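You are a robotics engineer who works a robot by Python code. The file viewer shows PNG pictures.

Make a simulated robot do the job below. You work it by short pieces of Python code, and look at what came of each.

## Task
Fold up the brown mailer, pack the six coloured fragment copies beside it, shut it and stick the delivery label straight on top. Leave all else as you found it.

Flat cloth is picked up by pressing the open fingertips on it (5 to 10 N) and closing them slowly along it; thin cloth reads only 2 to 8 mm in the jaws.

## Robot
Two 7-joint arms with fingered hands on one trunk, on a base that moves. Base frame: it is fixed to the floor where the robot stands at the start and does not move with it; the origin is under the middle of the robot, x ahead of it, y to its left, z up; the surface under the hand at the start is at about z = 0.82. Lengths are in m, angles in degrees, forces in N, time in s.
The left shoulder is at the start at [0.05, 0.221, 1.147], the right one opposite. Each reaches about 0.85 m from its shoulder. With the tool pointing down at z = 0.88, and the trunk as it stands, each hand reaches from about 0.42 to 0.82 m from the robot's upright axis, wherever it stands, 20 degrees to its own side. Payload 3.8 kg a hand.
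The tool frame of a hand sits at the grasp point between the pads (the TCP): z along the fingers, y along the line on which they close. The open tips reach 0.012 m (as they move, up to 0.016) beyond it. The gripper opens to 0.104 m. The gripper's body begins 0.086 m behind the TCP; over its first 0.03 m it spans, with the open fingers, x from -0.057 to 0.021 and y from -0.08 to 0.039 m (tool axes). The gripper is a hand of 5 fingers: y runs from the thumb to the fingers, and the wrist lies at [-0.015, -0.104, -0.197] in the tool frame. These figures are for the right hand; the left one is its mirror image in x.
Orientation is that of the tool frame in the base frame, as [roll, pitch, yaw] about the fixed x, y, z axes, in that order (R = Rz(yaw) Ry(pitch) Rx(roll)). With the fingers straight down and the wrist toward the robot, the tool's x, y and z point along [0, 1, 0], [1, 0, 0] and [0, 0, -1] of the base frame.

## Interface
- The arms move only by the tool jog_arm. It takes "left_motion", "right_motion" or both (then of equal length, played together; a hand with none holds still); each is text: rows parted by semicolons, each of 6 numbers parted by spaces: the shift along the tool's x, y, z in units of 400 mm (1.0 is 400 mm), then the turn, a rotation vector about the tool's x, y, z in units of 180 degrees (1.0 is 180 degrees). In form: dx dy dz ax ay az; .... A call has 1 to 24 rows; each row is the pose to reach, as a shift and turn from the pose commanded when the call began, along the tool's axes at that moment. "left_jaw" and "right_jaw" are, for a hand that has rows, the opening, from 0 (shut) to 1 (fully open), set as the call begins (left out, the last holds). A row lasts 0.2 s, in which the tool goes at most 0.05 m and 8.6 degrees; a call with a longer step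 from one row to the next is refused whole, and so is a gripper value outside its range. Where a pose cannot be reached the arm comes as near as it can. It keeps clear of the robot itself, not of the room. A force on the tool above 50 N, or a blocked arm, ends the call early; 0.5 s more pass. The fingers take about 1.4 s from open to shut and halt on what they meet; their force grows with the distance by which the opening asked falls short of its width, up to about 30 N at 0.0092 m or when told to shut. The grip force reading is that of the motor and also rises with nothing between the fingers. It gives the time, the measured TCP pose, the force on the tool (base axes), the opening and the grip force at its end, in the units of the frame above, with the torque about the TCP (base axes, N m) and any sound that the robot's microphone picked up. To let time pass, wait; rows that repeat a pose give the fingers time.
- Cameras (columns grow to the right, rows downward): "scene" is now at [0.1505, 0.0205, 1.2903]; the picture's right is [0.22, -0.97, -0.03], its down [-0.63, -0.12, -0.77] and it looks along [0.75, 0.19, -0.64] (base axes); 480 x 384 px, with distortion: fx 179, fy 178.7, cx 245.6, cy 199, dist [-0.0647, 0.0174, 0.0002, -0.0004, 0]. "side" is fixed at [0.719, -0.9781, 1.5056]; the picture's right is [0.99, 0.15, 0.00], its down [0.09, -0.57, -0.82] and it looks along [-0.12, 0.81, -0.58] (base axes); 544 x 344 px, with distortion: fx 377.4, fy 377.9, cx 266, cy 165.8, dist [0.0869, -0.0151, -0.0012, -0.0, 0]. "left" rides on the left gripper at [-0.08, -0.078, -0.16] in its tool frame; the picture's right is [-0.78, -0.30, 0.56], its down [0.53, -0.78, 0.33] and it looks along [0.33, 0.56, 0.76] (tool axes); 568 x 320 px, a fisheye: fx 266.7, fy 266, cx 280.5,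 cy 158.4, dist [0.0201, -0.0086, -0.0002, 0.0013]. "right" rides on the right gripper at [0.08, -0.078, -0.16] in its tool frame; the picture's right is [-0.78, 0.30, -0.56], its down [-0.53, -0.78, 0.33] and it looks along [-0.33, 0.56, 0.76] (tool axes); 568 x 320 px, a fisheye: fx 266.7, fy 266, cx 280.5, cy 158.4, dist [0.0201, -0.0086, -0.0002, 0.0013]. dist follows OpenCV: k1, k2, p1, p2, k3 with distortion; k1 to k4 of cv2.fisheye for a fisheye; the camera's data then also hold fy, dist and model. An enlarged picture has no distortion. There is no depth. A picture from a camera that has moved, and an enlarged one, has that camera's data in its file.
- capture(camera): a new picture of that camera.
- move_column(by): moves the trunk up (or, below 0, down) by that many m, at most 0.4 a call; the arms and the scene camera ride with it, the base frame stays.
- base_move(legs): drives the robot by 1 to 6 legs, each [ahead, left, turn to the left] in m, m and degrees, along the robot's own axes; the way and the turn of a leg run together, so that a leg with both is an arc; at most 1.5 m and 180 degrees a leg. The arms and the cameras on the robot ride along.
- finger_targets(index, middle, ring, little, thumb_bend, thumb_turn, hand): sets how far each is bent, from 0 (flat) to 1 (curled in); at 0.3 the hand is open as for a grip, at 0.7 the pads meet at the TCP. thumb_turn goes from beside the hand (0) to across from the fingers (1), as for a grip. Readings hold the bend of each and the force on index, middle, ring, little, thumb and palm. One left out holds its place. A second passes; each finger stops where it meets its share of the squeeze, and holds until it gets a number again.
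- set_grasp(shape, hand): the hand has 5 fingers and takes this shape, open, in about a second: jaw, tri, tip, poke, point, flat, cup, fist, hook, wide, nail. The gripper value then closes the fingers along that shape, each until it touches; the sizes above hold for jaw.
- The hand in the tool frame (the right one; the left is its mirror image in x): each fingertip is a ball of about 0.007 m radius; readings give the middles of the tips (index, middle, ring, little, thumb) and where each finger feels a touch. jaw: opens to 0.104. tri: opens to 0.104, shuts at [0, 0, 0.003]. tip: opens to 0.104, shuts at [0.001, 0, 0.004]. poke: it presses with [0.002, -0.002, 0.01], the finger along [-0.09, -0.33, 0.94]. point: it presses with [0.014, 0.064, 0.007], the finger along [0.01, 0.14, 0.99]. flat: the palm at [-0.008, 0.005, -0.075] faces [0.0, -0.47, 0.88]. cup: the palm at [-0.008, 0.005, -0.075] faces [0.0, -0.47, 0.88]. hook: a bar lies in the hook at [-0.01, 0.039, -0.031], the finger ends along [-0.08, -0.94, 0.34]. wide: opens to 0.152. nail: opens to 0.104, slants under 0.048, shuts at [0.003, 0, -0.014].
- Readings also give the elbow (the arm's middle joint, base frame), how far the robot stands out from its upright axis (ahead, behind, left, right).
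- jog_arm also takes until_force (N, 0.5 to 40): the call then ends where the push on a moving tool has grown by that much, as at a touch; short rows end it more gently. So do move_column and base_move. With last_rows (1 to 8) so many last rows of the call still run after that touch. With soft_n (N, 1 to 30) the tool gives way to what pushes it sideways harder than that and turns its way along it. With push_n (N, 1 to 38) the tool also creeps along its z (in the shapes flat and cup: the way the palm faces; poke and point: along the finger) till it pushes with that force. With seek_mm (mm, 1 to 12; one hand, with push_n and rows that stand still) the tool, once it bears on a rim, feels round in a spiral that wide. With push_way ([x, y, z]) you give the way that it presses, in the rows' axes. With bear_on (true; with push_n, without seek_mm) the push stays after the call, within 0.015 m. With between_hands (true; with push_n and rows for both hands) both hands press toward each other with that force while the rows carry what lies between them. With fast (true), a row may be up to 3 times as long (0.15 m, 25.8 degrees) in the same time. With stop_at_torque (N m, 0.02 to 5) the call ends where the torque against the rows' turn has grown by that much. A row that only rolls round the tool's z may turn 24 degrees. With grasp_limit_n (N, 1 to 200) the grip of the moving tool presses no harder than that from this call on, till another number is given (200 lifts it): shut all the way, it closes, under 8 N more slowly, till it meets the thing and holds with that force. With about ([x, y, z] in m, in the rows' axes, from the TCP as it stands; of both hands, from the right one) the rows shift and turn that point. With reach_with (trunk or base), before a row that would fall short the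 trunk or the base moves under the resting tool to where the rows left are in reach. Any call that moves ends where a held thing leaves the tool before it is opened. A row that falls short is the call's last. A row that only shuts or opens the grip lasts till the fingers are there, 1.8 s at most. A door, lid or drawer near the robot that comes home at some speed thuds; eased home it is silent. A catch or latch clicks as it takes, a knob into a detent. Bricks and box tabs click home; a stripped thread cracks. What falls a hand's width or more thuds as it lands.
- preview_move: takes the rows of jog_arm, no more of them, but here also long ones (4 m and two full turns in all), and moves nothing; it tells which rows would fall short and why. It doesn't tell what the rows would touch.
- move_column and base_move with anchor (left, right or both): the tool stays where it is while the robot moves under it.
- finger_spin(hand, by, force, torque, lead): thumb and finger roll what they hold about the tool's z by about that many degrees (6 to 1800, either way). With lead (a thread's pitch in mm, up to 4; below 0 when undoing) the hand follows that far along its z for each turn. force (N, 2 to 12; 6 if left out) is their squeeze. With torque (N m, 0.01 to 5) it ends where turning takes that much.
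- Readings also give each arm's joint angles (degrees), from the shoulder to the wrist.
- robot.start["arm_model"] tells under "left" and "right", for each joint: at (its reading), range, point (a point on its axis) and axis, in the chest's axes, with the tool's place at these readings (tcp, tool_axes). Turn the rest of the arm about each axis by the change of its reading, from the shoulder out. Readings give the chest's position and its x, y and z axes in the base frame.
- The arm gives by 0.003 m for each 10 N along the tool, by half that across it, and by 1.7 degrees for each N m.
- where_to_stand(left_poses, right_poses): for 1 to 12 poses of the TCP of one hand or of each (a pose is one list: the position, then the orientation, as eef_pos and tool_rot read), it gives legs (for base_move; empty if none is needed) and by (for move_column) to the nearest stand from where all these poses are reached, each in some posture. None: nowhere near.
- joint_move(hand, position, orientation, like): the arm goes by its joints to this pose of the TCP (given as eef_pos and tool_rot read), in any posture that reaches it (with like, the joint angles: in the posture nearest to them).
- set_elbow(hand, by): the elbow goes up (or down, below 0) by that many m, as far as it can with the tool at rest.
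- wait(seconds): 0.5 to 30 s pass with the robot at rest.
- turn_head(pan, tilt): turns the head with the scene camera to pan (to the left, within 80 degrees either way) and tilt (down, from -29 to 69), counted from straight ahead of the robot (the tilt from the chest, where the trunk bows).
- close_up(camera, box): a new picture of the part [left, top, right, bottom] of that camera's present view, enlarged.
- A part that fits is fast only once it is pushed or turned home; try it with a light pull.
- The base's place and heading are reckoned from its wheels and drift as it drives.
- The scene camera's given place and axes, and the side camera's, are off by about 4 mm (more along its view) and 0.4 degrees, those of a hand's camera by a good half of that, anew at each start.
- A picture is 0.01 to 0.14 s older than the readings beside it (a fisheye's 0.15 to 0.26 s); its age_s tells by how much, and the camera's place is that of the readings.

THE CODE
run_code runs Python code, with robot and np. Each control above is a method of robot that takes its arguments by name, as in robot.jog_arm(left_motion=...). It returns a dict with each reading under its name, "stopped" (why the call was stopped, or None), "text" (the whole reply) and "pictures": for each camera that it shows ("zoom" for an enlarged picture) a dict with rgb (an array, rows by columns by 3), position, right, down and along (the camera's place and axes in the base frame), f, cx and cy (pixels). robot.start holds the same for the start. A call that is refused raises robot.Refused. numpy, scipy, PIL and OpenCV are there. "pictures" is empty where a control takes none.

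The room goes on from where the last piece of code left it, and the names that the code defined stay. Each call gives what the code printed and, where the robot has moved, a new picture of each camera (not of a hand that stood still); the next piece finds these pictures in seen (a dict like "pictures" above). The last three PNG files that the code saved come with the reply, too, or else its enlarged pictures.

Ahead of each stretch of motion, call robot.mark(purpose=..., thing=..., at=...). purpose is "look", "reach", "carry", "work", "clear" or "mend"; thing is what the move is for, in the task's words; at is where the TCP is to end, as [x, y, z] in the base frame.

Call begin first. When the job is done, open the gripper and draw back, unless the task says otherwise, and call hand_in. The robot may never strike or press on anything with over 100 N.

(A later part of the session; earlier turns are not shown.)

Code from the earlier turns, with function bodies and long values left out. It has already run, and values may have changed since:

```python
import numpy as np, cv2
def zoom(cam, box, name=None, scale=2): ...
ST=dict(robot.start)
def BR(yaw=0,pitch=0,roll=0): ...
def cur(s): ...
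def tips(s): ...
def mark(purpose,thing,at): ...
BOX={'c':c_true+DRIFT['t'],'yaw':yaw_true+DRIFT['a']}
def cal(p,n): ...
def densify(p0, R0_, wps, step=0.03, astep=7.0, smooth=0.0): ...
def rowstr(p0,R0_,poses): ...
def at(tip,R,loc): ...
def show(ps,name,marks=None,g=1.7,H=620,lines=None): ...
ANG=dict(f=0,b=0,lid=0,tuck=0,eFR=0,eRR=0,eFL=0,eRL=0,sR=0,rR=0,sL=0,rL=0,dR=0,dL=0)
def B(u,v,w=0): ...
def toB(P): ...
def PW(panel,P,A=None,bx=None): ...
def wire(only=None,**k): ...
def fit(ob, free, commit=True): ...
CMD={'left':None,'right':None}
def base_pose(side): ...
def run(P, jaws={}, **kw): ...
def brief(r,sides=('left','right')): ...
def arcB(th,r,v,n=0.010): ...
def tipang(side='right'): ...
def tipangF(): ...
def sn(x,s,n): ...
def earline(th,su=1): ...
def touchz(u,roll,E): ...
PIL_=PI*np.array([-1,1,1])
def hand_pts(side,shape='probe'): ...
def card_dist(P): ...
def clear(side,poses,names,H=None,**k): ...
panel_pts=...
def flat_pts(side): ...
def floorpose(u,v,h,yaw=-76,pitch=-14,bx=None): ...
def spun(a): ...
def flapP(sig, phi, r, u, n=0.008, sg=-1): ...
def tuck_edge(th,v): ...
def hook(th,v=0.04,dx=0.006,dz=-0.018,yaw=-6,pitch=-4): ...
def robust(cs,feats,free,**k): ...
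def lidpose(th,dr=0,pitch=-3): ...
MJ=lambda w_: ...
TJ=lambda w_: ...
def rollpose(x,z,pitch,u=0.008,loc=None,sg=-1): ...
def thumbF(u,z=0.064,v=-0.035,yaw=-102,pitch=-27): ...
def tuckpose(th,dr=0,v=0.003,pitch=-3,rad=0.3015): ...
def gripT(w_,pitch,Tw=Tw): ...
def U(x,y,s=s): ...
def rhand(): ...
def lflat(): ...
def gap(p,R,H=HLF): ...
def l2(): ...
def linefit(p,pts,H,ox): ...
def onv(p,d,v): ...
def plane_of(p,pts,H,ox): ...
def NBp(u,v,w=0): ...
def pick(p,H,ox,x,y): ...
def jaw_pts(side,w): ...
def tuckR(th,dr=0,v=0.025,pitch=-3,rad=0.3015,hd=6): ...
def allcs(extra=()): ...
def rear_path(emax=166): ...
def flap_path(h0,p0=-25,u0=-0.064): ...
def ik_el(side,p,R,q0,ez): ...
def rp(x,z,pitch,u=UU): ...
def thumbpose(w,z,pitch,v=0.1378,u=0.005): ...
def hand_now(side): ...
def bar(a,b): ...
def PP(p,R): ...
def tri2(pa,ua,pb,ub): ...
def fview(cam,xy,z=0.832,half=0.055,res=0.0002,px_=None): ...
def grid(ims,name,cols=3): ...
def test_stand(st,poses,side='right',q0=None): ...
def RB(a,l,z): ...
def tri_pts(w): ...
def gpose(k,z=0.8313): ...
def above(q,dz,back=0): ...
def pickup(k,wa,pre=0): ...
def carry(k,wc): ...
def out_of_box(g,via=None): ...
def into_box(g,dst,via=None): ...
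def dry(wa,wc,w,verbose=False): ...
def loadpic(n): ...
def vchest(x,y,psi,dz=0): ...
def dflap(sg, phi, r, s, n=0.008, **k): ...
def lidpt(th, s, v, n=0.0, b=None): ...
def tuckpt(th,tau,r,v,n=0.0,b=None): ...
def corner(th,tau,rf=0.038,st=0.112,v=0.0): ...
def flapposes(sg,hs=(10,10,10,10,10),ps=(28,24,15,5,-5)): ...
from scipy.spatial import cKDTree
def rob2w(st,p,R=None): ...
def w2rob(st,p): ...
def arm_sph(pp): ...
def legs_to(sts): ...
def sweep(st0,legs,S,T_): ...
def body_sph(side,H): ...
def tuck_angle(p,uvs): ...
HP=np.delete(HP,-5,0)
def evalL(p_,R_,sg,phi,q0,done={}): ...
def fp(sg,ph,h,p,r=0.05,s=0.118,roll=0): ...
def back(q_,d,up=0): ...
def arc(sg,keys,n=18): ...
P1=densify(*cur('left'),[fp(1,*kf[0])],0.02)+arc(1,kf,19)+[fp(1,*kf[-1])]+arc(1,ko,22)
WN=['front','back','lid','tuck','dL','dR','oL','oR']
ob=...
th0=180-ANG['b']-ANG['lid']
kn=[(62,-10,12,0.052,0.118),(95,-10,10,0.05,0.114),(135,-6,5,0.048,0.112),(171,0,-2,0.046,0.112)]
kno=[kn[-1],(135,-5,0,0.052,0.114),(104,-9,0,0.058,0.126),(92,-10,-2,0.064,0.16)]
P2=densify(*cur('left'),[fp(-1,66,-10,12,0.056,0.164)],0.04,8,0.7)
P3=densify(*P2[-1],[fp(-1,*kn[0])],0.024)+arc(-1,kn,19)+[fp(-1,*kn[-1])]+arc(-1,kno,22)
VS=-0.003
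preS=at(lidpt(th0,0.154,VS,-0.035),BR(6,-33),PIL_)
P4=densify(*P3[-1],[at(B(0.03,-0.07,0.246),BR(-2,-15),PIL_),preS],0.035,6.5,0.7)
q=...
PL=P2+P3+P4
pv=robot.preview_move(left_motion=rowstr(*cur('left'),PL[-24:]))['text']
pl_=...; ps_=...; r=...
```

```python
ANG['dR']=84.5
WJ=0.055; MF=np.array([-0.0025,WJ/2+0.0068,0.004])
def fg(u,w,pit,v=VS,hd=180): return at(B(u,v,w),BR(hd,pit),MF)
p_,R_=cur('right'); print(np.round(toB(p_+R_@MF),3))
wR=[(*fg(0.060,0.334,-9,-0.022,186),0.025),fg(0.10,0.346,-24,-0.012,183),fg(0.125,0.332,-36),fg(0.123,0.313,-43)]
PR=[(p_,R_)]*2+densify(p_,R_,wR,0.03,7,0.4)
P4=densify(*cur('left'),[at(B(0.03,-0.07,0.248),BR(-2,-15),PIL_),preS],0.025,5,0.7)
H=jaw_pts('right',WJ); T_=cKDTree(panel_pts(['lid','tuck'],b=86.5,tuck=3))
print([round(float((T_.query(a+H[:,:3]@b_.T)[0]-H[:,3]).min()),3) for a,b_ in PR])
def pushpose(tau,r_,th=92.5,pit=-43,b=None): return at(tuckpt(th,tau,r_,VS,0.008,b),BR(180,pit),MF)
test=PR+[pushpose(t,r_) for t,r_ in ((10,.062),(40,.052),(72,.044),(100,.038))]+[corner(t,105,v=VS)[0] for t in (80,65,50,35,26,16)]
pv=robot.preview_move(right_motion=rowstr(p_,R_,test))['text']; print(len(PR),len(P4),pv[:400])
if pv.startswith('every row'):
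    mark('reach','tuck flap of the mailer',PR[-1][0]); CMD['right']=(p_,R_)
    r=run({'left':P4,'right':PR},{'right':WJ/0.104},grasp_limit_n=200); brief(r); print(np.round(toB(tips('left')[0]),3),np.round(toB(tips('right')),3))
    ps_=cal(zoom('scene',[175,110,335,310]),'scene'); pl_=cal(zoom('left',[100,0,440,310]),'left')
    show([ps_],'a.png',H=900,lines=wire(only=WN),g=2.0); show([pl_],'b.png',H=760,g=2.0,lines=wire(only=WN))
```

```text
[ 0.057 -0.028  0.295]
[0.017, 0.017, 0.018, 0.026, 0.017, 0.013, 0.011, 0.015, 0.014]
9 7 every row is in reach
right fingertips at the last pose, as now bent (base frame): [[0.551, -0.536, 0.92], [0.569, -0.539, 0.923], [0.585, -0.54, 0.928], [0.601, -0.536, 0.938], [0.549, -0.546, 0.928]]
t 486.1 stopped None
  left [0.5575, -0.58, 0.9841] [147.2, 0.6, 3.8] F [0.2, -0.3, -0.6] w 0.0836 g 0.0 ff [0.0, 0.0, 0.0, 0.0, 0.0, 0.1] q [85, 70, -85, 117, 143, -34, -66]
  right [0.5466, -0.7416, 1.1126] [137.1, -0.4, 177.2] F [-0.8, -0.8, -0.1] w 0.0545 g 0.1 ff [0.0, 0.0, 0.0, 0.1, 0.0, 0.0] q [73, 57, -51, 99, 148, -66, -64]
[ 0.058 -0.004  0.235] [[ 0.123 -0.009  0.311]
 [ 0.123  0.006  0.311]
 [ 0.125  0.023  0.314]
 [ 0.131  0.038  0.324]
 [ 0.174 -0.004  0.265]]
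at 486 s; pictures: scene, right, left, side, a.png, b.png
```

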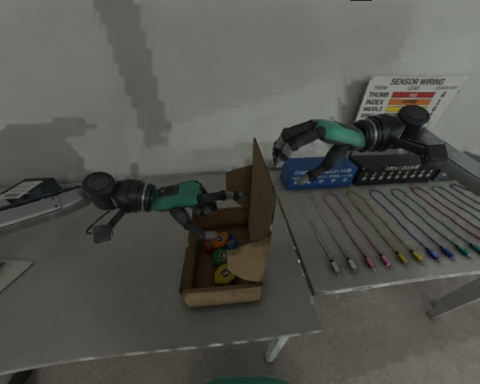

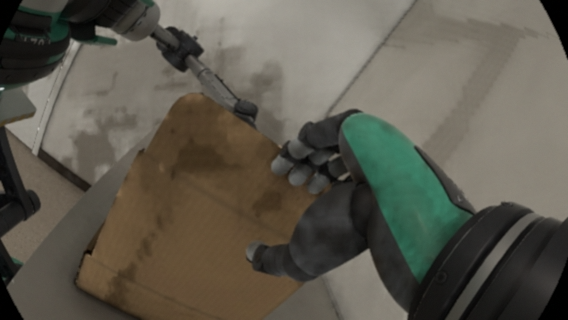

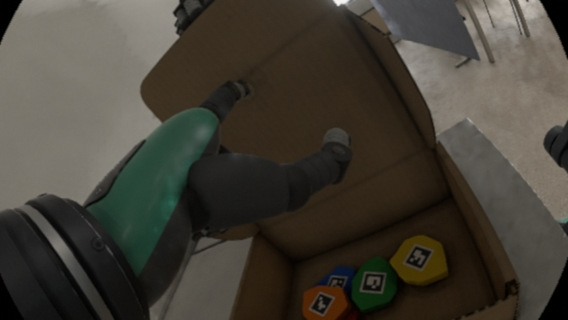

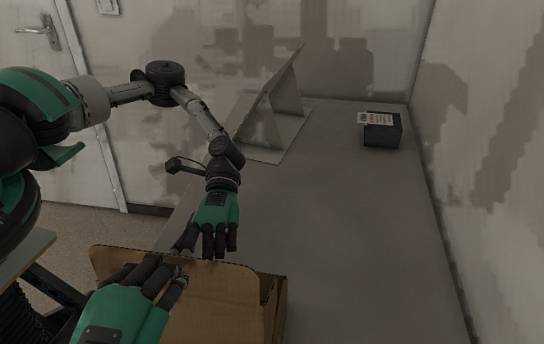

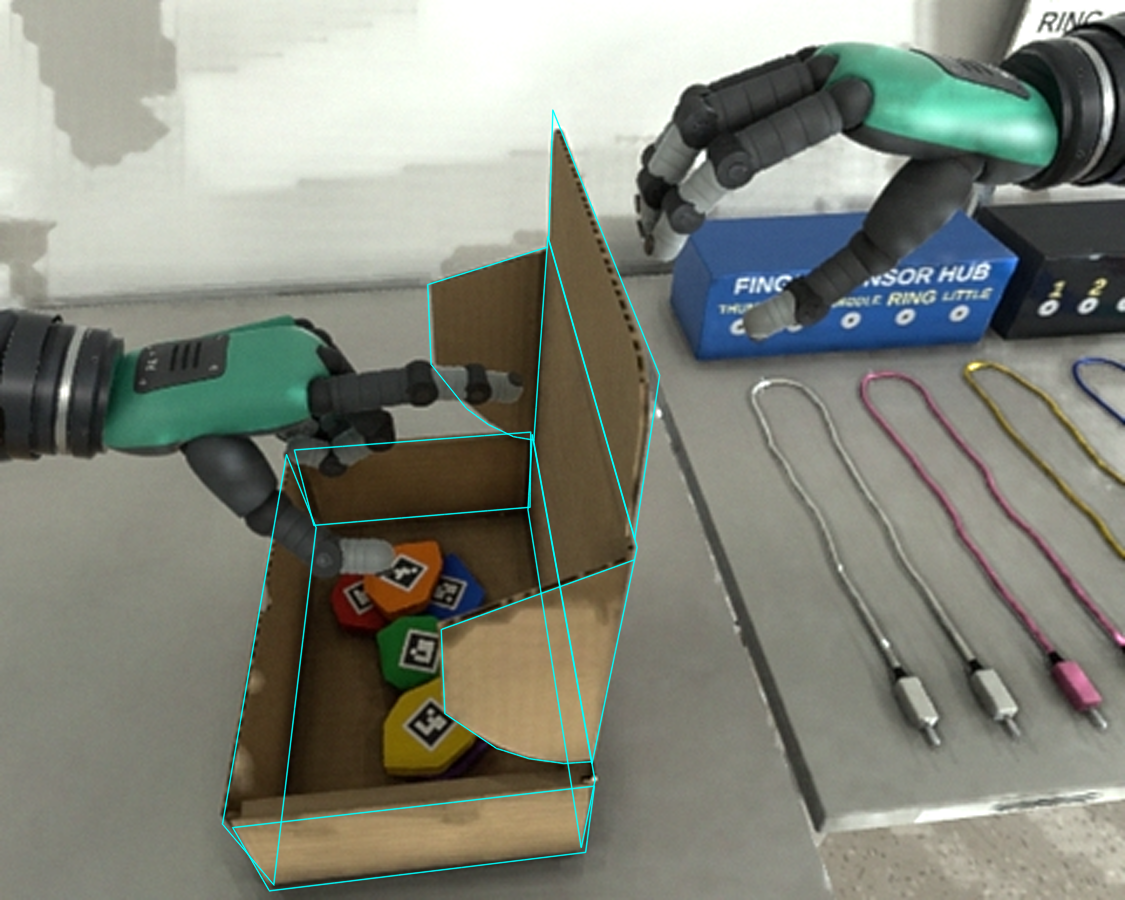

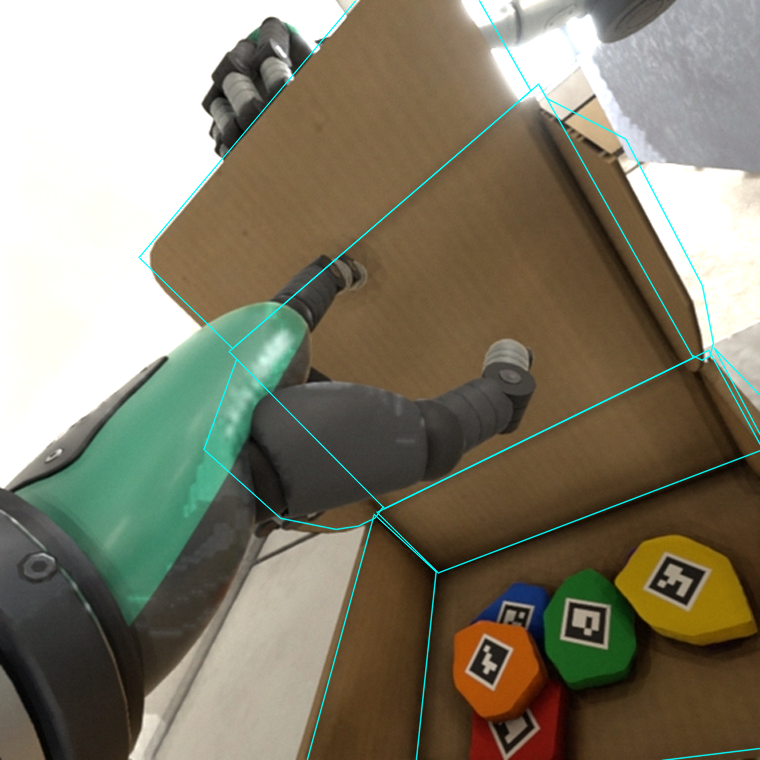

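```python
th0=180-ANG['b']-ANG['lid']
SUP=at(lidpt(th0,0.153,VS,-0.0085),BR(6,-33),PIL_)
PL=densify(*cur('left'),[SUP],0.012)
keys=[(2,.0645),(8,.0635),(15,.061),(23,.058),(32,.055),(44,.0515),(57,.048),(70,.045)]
PR=densify(*cur('right'),[at(tuckpt(th0,0,0.065,VS,0.014),BR(180,-43),MF)],0.008)
PR=PR+[pushpose(t,r_,th0) for t,r_ in keys]
print(len(PL),len(PR))
mark('work','tuck flap of the mailer',PR[-1][0])
r=run({'left':PL,'right':PR}); brief(r); print(np.round(toB(tips('left')[0]),3),np.round(toB(tips('right')),3))
ps_=cal(zoom('scene',[175,110,335,310]),'scene')
show([ps_],'a.png',H=900,lines=wire(only=WN,tuck=70),g=2.0)
```

```text
3 10
t 488.6 stopped None
  left [0.5582, -0.6075, 0.986] [147.0, 0.3, 3.9] F [1.7, 2.6, -4.1] w 0.0852 g 1.9 ff [4.5, 0.0, 0.0, 0.0, 0.0, 0.0] q [86, 66, -86, 117, 139, -31, -61]
  right [0.5483, -0.6744, 1.0771] [136.7, 0.3, 178.3] F [-1.0, -1.2, 6.2] w 0.0566 g 0.1 ff [0.3, 5.5, 0.0, 0.1, 0.0, 0.0] q [70, 50, -54, 102, 142, -58, -64]
  > left_touch: [[-0.0123, 0.1035, -0.029], -, -, -, -]
  > right_touch: [-, [-0.0074, 0.0368, 0.012], -, -, -]
[ 0.085 -0.002  0.239] [[ 0.055 -0.011  0.276]
 [ 0.053  0.005  0.279]
 [ 0.057  0.021  0.279]
 [ 0.063  0.037  0.289]
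 [ 0.107 -0.004  0.229]]
at 489 s; pictures: scene, right, left, side, a.png
```

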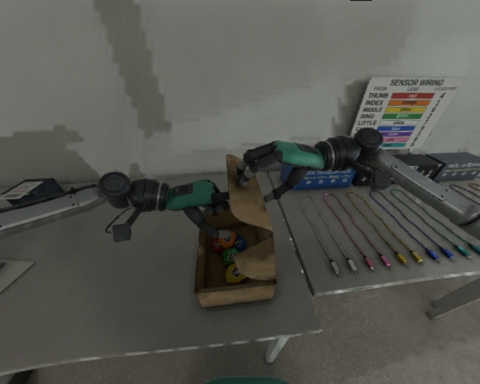

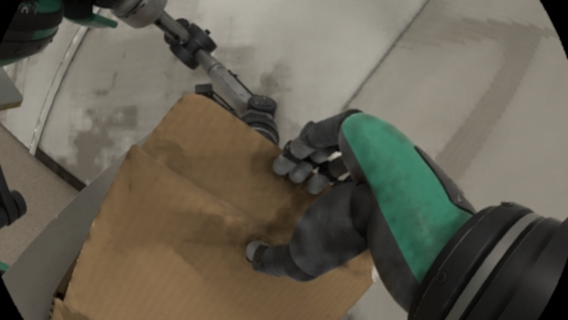

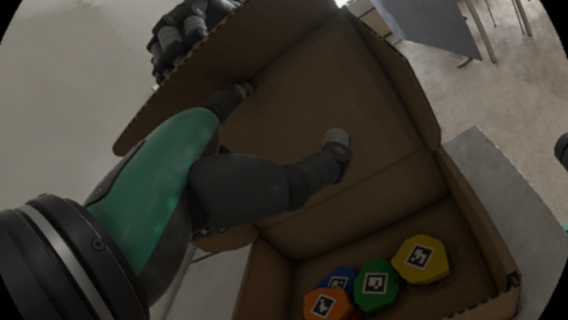

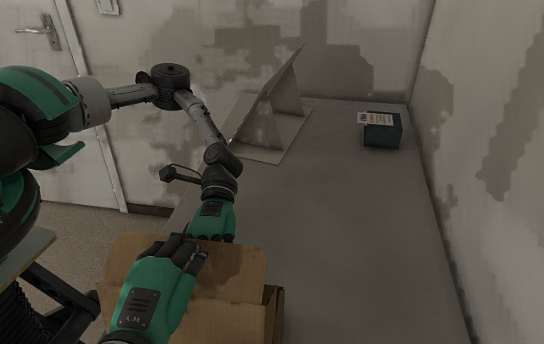

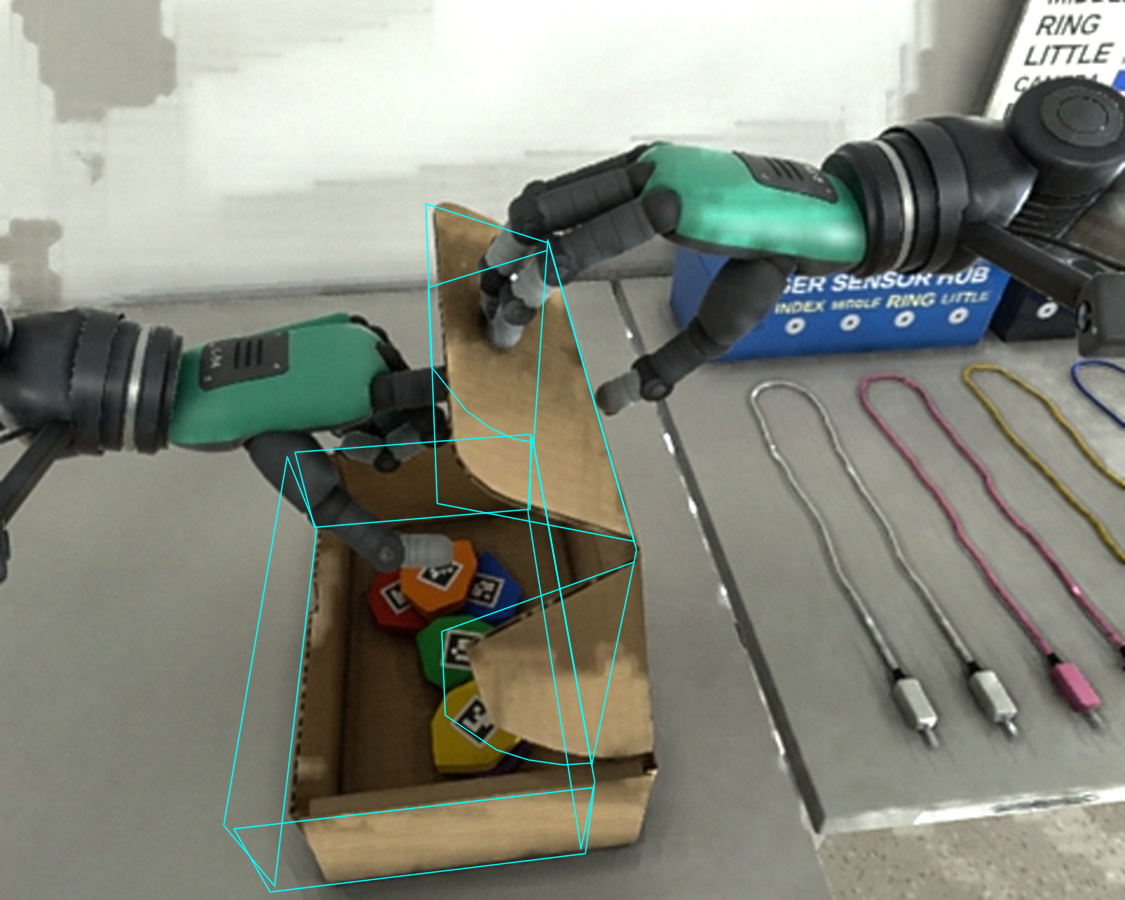

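```python
ps_=cal(zoom('scene',[185,140,315,312]),'scene'); pl_=cal(zoom('left',[300,0,540,320]),'left'); pr_=cal(zoom('right',[40,80,300,320]),'right')
show([ps_],'a.png',H=950,g=2.2); show([pl_,pr_],'b.png',H=760,g=2.2)
r=robot.capture(camera='scene'); print({k:v for k,v in r.items() if 'force' in k})
```

```text
{}
at 489 s; pictures: a.png, b.png
```

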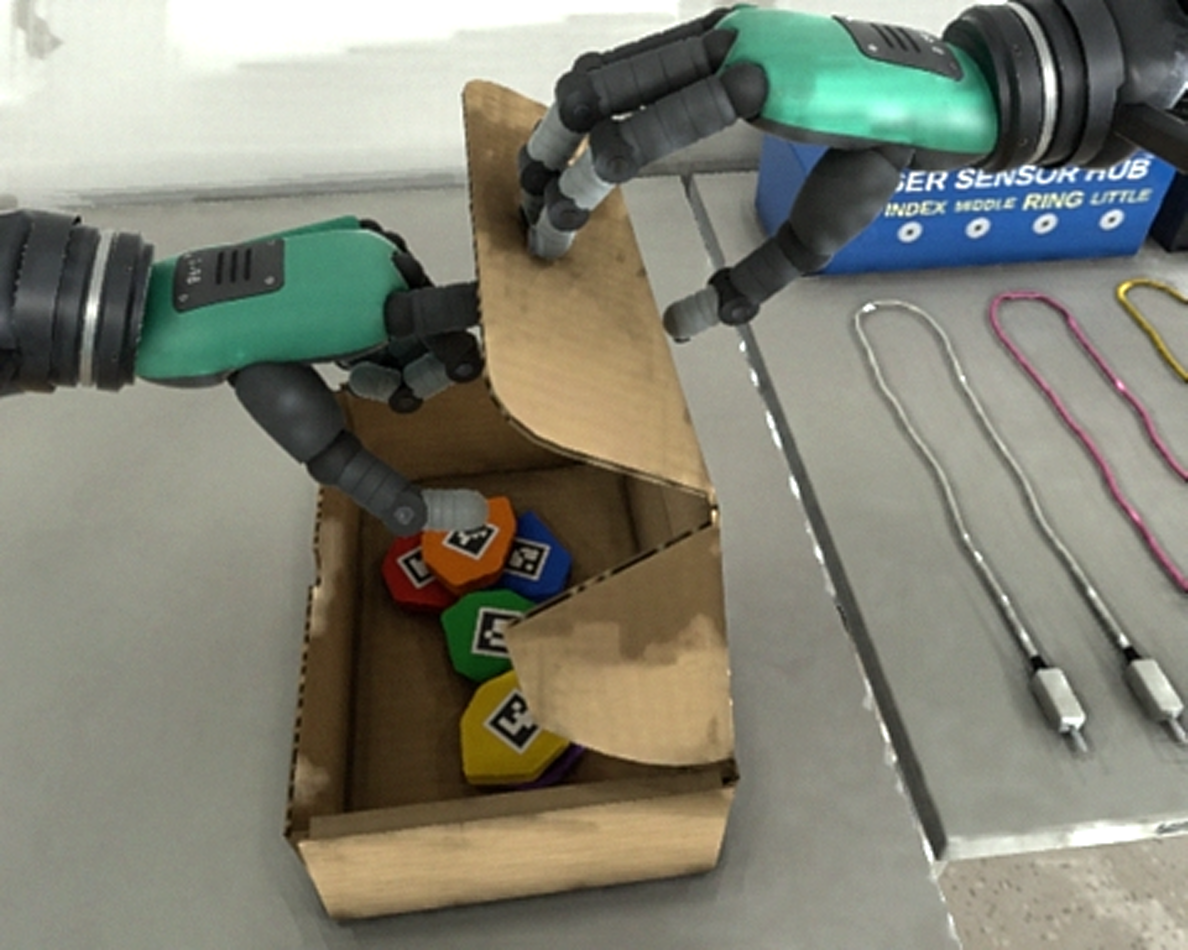

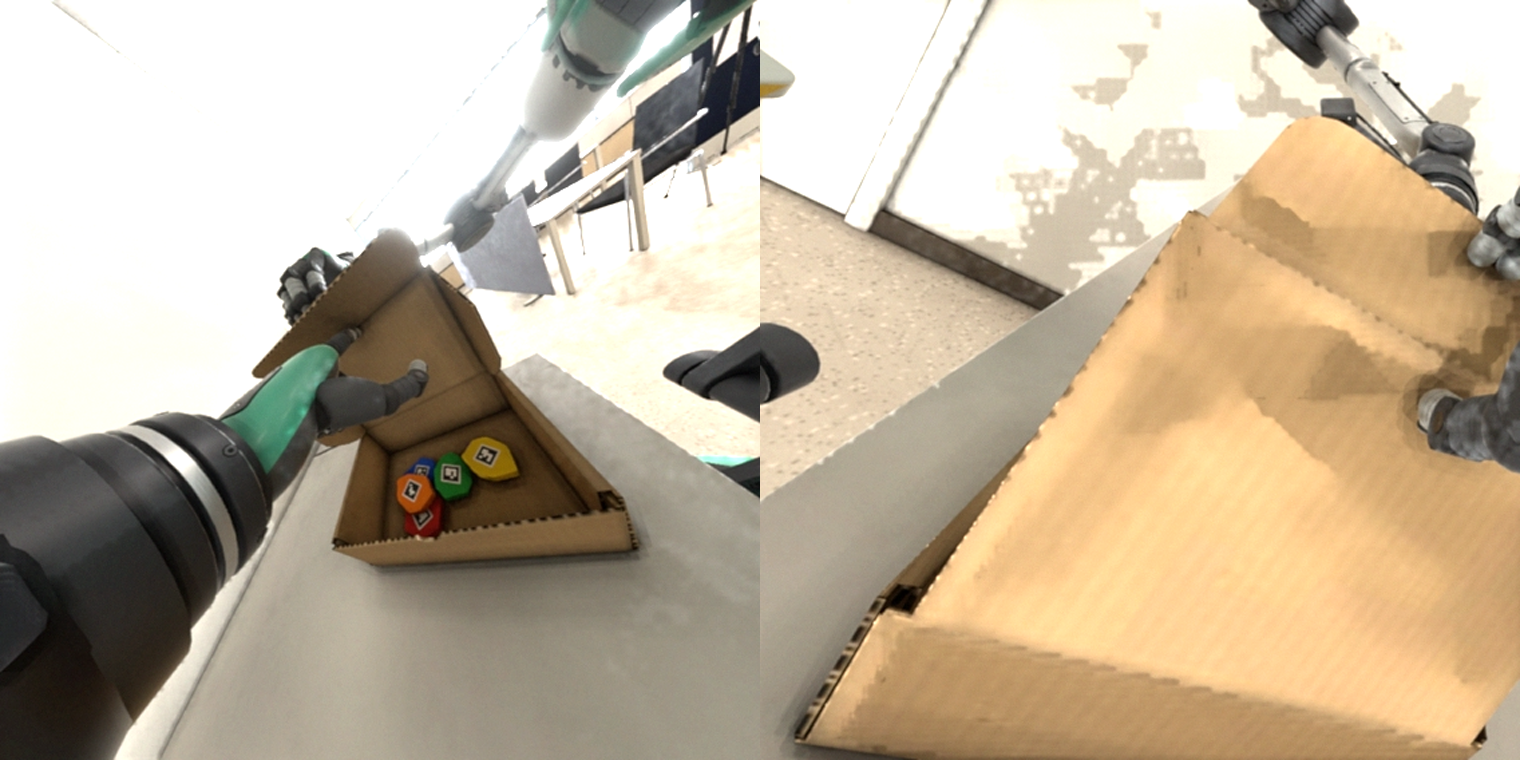

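```python
ANG['tuck']=55
ob=[(ps_,pick(ps_,950,0,*uv),pn,P) for uv,pn,P in [((334,921),'oR',(-0.086,-0.129)),((716,866),'oR',(0.086,-0.129)),((731,790),'oR',(0.086,-0.211)),((299,843),'oR',(-0.086,-0.211)),((716,500),'lid',(0.332,-0.118)),((504,628),'dR',(0.3,-0.19)),((534,716),'dR',(0.239,-0.19)),((287,834),'front',(-0.165,-0.1263)),((738,776),'back',(0.166,-0.1263))]]
ob+=[(pl_,pick(pl_,760,0,*uv),pn,P) for uv,pn,P in [((428,267),'lid',(0.332,-0.118)),((471,300),'dR',(0.3,-0.19)),((501,358),'dR',(0.239,-0.19)),((334,546),'front',(-0.165,0.1263)),((624,507),'front',(-0.165,-0.1263)),((634,549),'front',(-0.084,-0.1263)),((373,565),'front',(-0.084,0.1263))]]
ob+=[(pr_,pick(pr_,760,760,*uv),pn,P) for uv,pn,P in [((1191,211),'lid',(0.332,-0.118)),((883,615),'back',(0.166,-0.1263)),((806,738),'back',(0.084,-0.1263))]]
fit(ob,['x','y','yaw','b','dR','f','lid'])
t_=tuck_angle(ps_,[pick(ps_,950,0,467,150),pick(ps_,950,0,483,330)]); print(t_,tuck_angle(pl_,[pick(pl_,760,0,330,290),pick(pl_,760,0,280,342)])); ANG['tuck']=float(np.mean(t_))
print(np.round(toB(tips('left')[0]),3),np.round(toB(tips('right')),3), 'crease',np.round(toB(PW('lid',(0.332,0))[0]),3))
show([ps_],'a.png',H=900,lines=wire(only=WN),g=2.0)
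```

```text
fit {'c': array([ 0.5606, -0.6187,  0.8222]), 'yaw': -91.25, 'pitch': 0.0, 'roll': 0.0} {'b': 84.9, 'dR': 84.5, 'f': 85.6, 'lid': 13.5} res [3.4 2.9 4.6 3.3 1.3 2.3 1.3 1.5 2.7 4.  3.5 2.6 1.3 1.7 3.1 7.8 4.9 2.7 1.7]
[np.float64(113.75), np.float64(51.0)] [np.float64(52.25), np.float64(51.5)]
[ 0.057 -0.008  0.239] [[ 0.028 -0.016  0.276]
 [ 0.025  0.     0.279]
 [ 0.03   0.016  0.279]
 [ 0.036  0.031  0.289]
 [ 0.079 -0.01   0.229]] crease [ 0.067 -0.     0.246]
at 489 s; pictures: a.png
```

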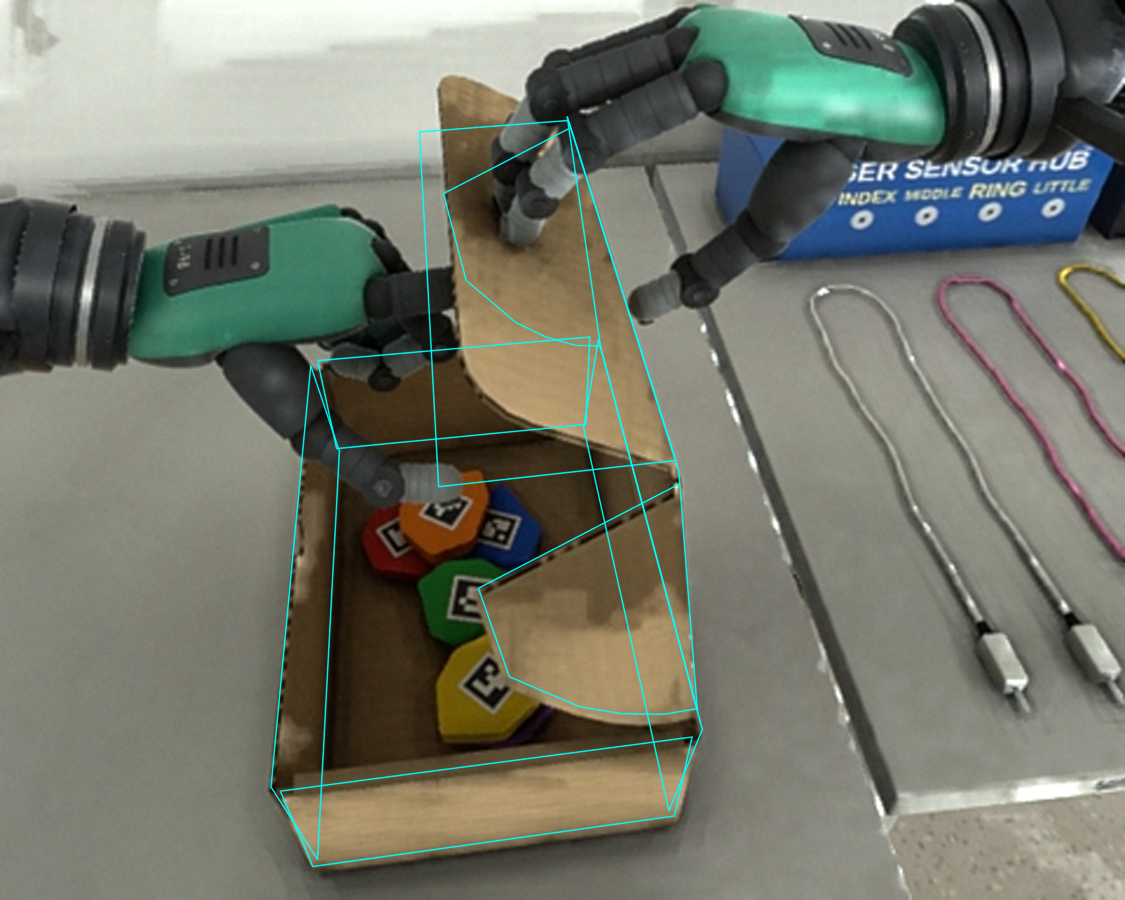

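```python
ANG.update(tuck=51.5,b=86,lid=12.4); BOX['c'][0]-=0.001
thc=180-ANG['b']-ANG['lid']; VS=float(toB(cur('right')[0])[1])+0.0025; print(thc,VS)
def mf(w): return np.array([-0.0025,w/2+0.0068,0.004])
def tk(th,tau,r_,pit,w): return at(tuckpt(th,tau,r_,VS,0.008),BR(180,pit),mf(w))
WA=0.062
PR=[tk(81.6,56,0.0515,-39.5,WA),tk(81.6,65,0.0505,-35.5,WA),tk(81.6,75,0.0495,-32,WA),tk(81.6,84,0.0485,-30,WA),tk(81.4,89,0.048,-29,WA),tk(81,93,0.0475,-28,WA),tk(80.5,98,0.047,-27.5,WA),tk(80,102,0.0465,-27.5,WA)]
vl=-0.008
PL=[at(lidpt(thc,0.154,vl,-0.0085),BR(6,-38),PIL_),at(lidpt(thc,0.150,vl,-0.0085),BR(6,-43),PIL_),at(lidpt(thc,0.147,vl,-0.0085),BR(6,-47),PIL_),at(lidpt(thc,0.146,vl,-0.0085),BR(6,-48),PIL_)]
PL+=densify(*PL[-1],[at(B(0.0,vl,0.208),BR(8,-46),PIL_)+(0.03,),at(B(-0.07,vl-0.005,0.19),BR(14,-40),PIL_),at(B(-0.165,vl-0.02,0.19),BR(24,-30),PIL_)],0.04,7,0.5)
for a,b_ in PR: print(np.round(toB(a+b_@TJ(WA))-toB(lidpt(81,0,0)),3)@np.array([np.sin(np.radians(81)),0,np.cos(np.radians(81))]),end=' ')
print()
PRf=PR+[PR[-1]]*(len(PL)-len(PR))
for (a,b_),tau in zip(PL,[56,65,75,84,89,93,98,102,102,102,102]):
    P=a+HP[:,:3]@b_.T; print(round(float((cKDTree(panel_pts(['tuck','dL','dR','front'],tuck=tau)).query(P)[0]-HP[:,3]).min()),3),round(float((card_dist(P)-HP[:,3]).min()),2),end=' | ')
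pv=robot.preview_move(left_motion=rowstr(*base_pose('left'),PL),right_motion=rowstr(*base_pose('right'),PRf))['text']; print(len(PL),pv[:200])
if pv.startswith('every row'):
    mark('work','tuck flap of the mailer',PR[-1][0])
    r=run({'left':PL,'right':PR},{'right':WA/0.104}); brief(r); print(np.round(toB(tips('right')),3),ST['left_elbow'])
    ps_=cal(zoom('scene',[175,130,325,315]),'scene'); pl_=cal(zoom('left',[230,10,450,230]),'left')
    show([ps_],'a.png',H=950,lines=wire(only=WN,tuck=102,lid=14),g=2.0); show([pl_],'b.png',H=760,lines=wire(only=WN,tuck=102,lid=14),g=2.0)
```

```text
81.6 -0.007582712640469896
0.014937925171112611 0.014468621775991918 0.014674137791385905 0.014879653806779887 0.014410350411659195 0.013941047016538501 0.013315309156377577 0.011701882955621514 
0.008 0.35 | 0.011 0.36 | 0.014 0.36 | 0.014 0.36 | 0.017 0.33 | 0.017 0.31 | 0.024 0.27 | 0.048 0.24 | 0.07 0.21 | 0.098 0.19 | 0.125 0.17 | 11 every row is in reach
left fingertips at the last pose, as now bent (base frame): [[0.534, -0.452, 1.018], [0.514, -0.347, 0.982], [0.525, -0.337, 0.985], [0.534, -0.331, 0.989], [0.464, -0.402, 0.967
t 492.1 stopped None
  left [0.5169, -0.3816, 0.9462] [149.8, -0.1, 22.9] F [-0.1, 1.1, 1.2] w 0.0854 g 0.2 ff [0.1, 0.1, 0.1, 0.0, 0.0, 0.1] q [-46, 62, 48, 127, 129, -50, -66]
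  right [0.5491, -0.6684, 1.044] [152.1, 0.1, 179.1] F [1.4, 0.1, 4.1] w 0.0607 g 0.0 ff [0.4, 2.7, 0.0, 0.1, 0.0, 0.0] q [80, 48, -64, 102, 130, -61, -55]
  > right_touch: [[0.0055, 0.0349, 0.0072], [-0.0105, 0.0356, 0.011], -, -, -]
[[ 0.014 -0.016  0.236]
 [ 0.014  0.001  0.236]
 [ 0.016  0.017  0.24 ]
 [ 0.02   0.033  0.251]
 [ 0.083 -0.009  0.201]] [0.1419, -0.1017, 1.0651]
at 492 s; pictures: scene, right, left, side, a.png, b.png
```

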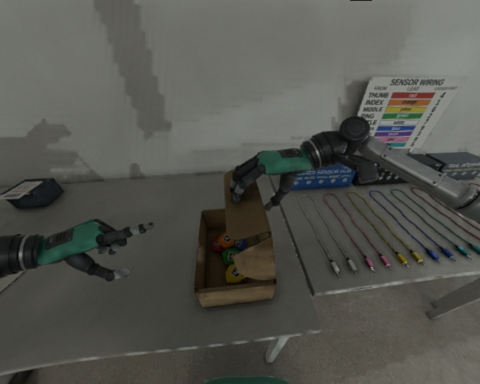

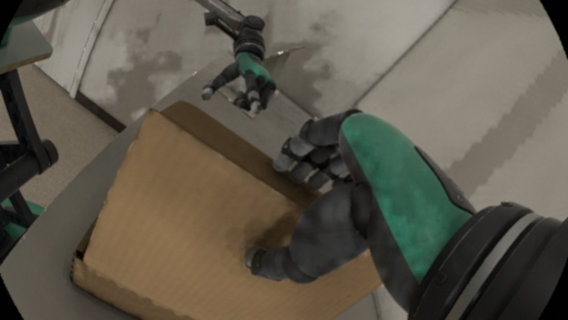

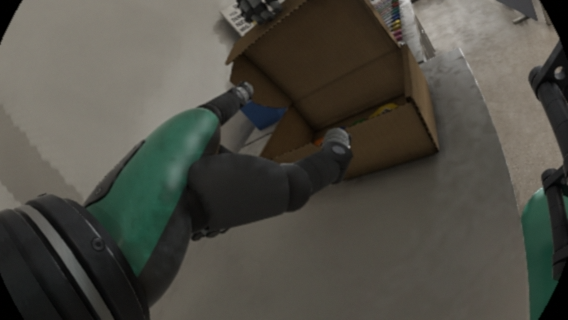

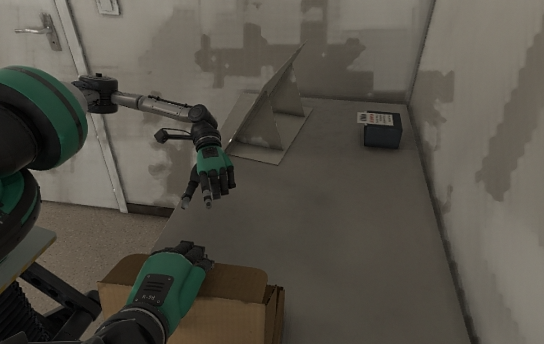

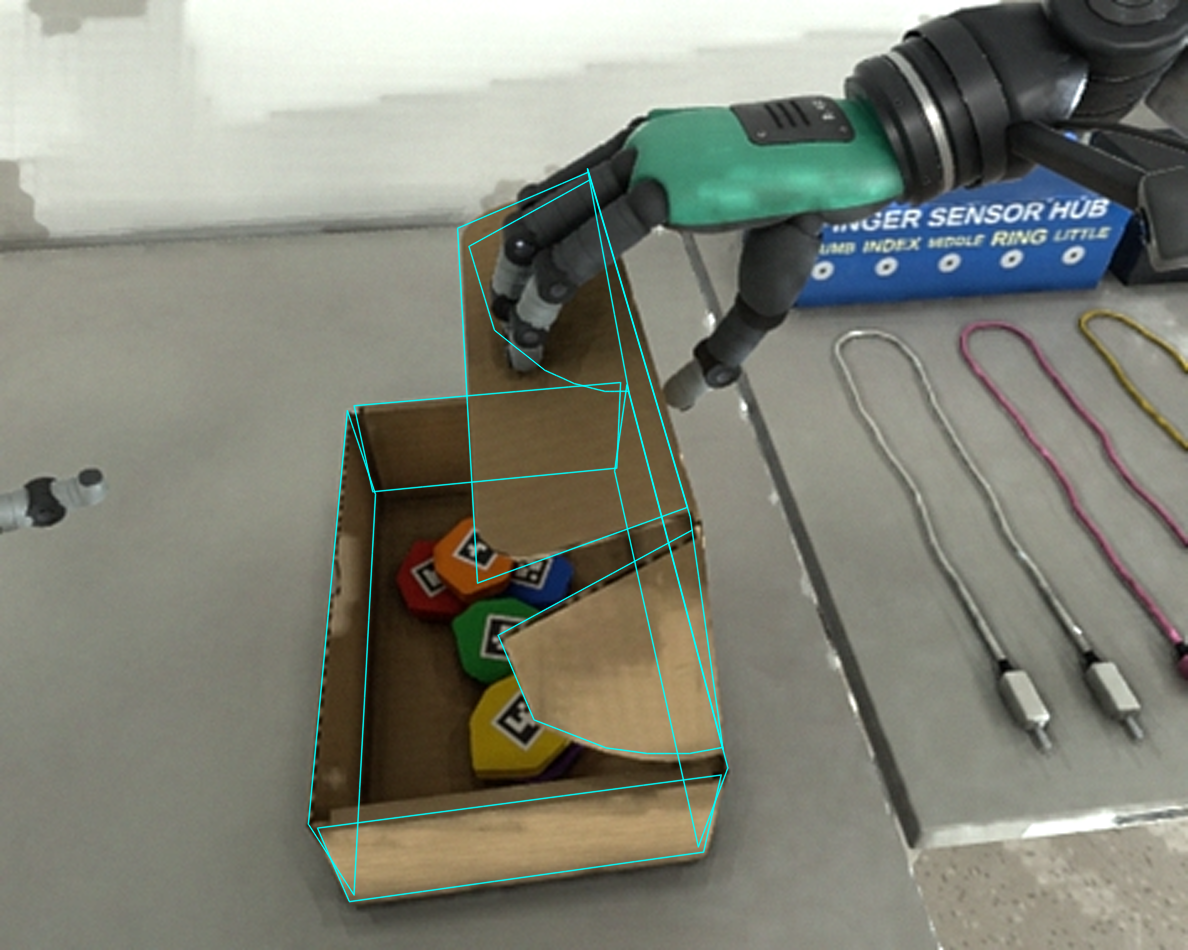

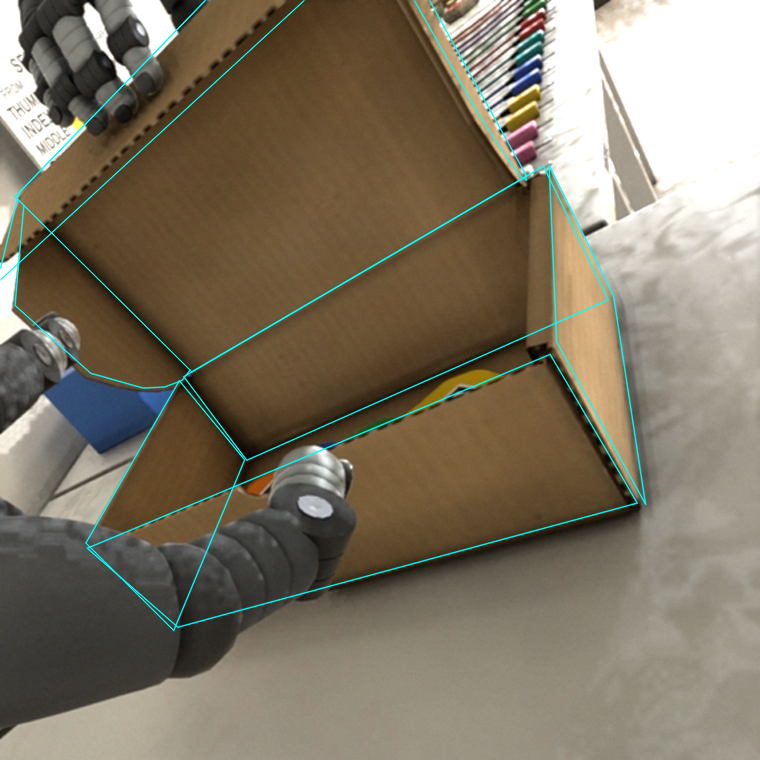

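```python
pl1=cal(zoom('left',[350,0,440,90]),'left'); pl2=cal(zoom('left',[225,50,315,140]),'left'); ps1=cal(zoom('scene',[235,255,285,295]),'scene')
show([pl1,pl2,ps1],'a.png',H=520,g=2.0)
print(tuck_angle(pl_,[pick(pl_,760,0,100,182),pick(pl_,760,0,200,75)]))
```

```text
[np.float64(102.75), np.float64(99.5)]
at 492 s; pictures: a.png
```

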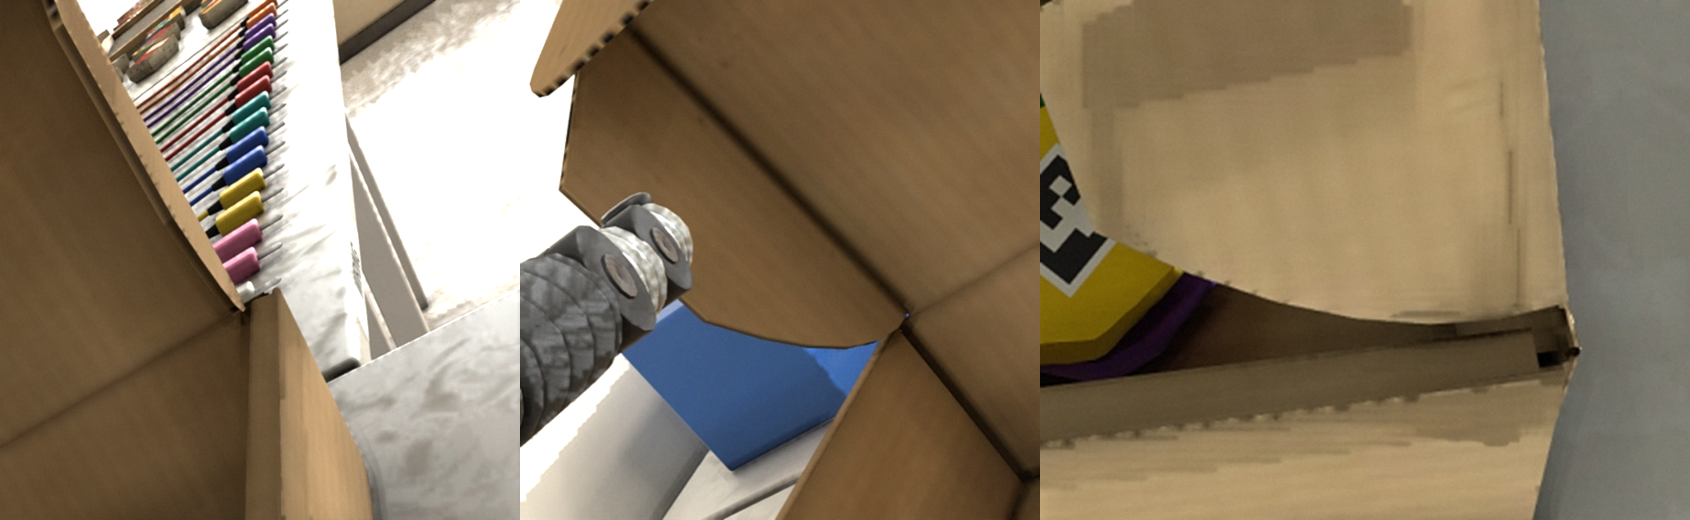

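```python
def cor(th,tau=105,rf=0.047,st=0.121,b=None):
    f=toB(tuckpt(th,tau,rf,VS,0.008,b)); t=toB(lidpt(th,st,VS,0.008,b)); d=f-t; L=np.linalg.norm(d); pit=np.degrees(np.arctan2(-d[2],-d[0]))
    R=BR(180,pit); return (B(*((f+t)/2))-R@np.array([-0.001,0,0.0035]),R),L-0.0144,pit
print(cor(80)[1:],np.round(cor(80)[0][0]-cur('right')[0],4))
WB=cor(80)[1]-0.001
PR=[cor(t)[0] for t in (80,77,73,69,65,61,57)]
mark('work','mailer lid',PR[-1][0])
r=run({'right':PR},{'right':WB/0.104}); brief(r,('right',)); print(np.round(toB(tips('right')),3),np.round((cur('right')[0]-PR[-1][0])*1000,1))
ps_=cal(zoom('scene',[175,130,325,315]),'scene'); pl_=cal(zoom('left',[230,0,450,220]),'left')
show([ps_],'a.png',H=950,lines=wire(only=WN,tuck=105,lid=37),g=2.0); show([pl_],'b.png',H=760,lines=wire(only=WN,tuck=105,lid=37),g=2.0)
```

```text
(np.float64(0.05431802597053391), np.float64(-26.176916644834595)) [ 0.0009  0.0026 -0.0012]
t 494.0 stopped None
  right [0.55, -0.6135, 1.0169] [176.8, 0.2, 179.3] F [-0.3, 1.8, 5.5] w 0.0515 g 1.1 ff [2.2, 1.5, 0.6, 0.0, 1.8, 0.0] q [96, 33, -78, 98, 111, -67, -34]
  > right_touch: [[0.0057, 0.0297, 0.0079], [-0.0102, 0.0313, 0.009], [-0.0265, 0.0267, 0.0044], -, [0.0006, -0.0275, 0.0071]]
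[[-0.04  -0.016  0.193]
 [-0.041  0.001  0.193]
 [-0.036  0.018  0.196]
 [-0.035  0.033  0.208]
 [ 0.027 -0.009  0.19 ]] [-1.1  1.5  1.7]
at 494 s; pictures: scene, right, side, a.png, b.png
```

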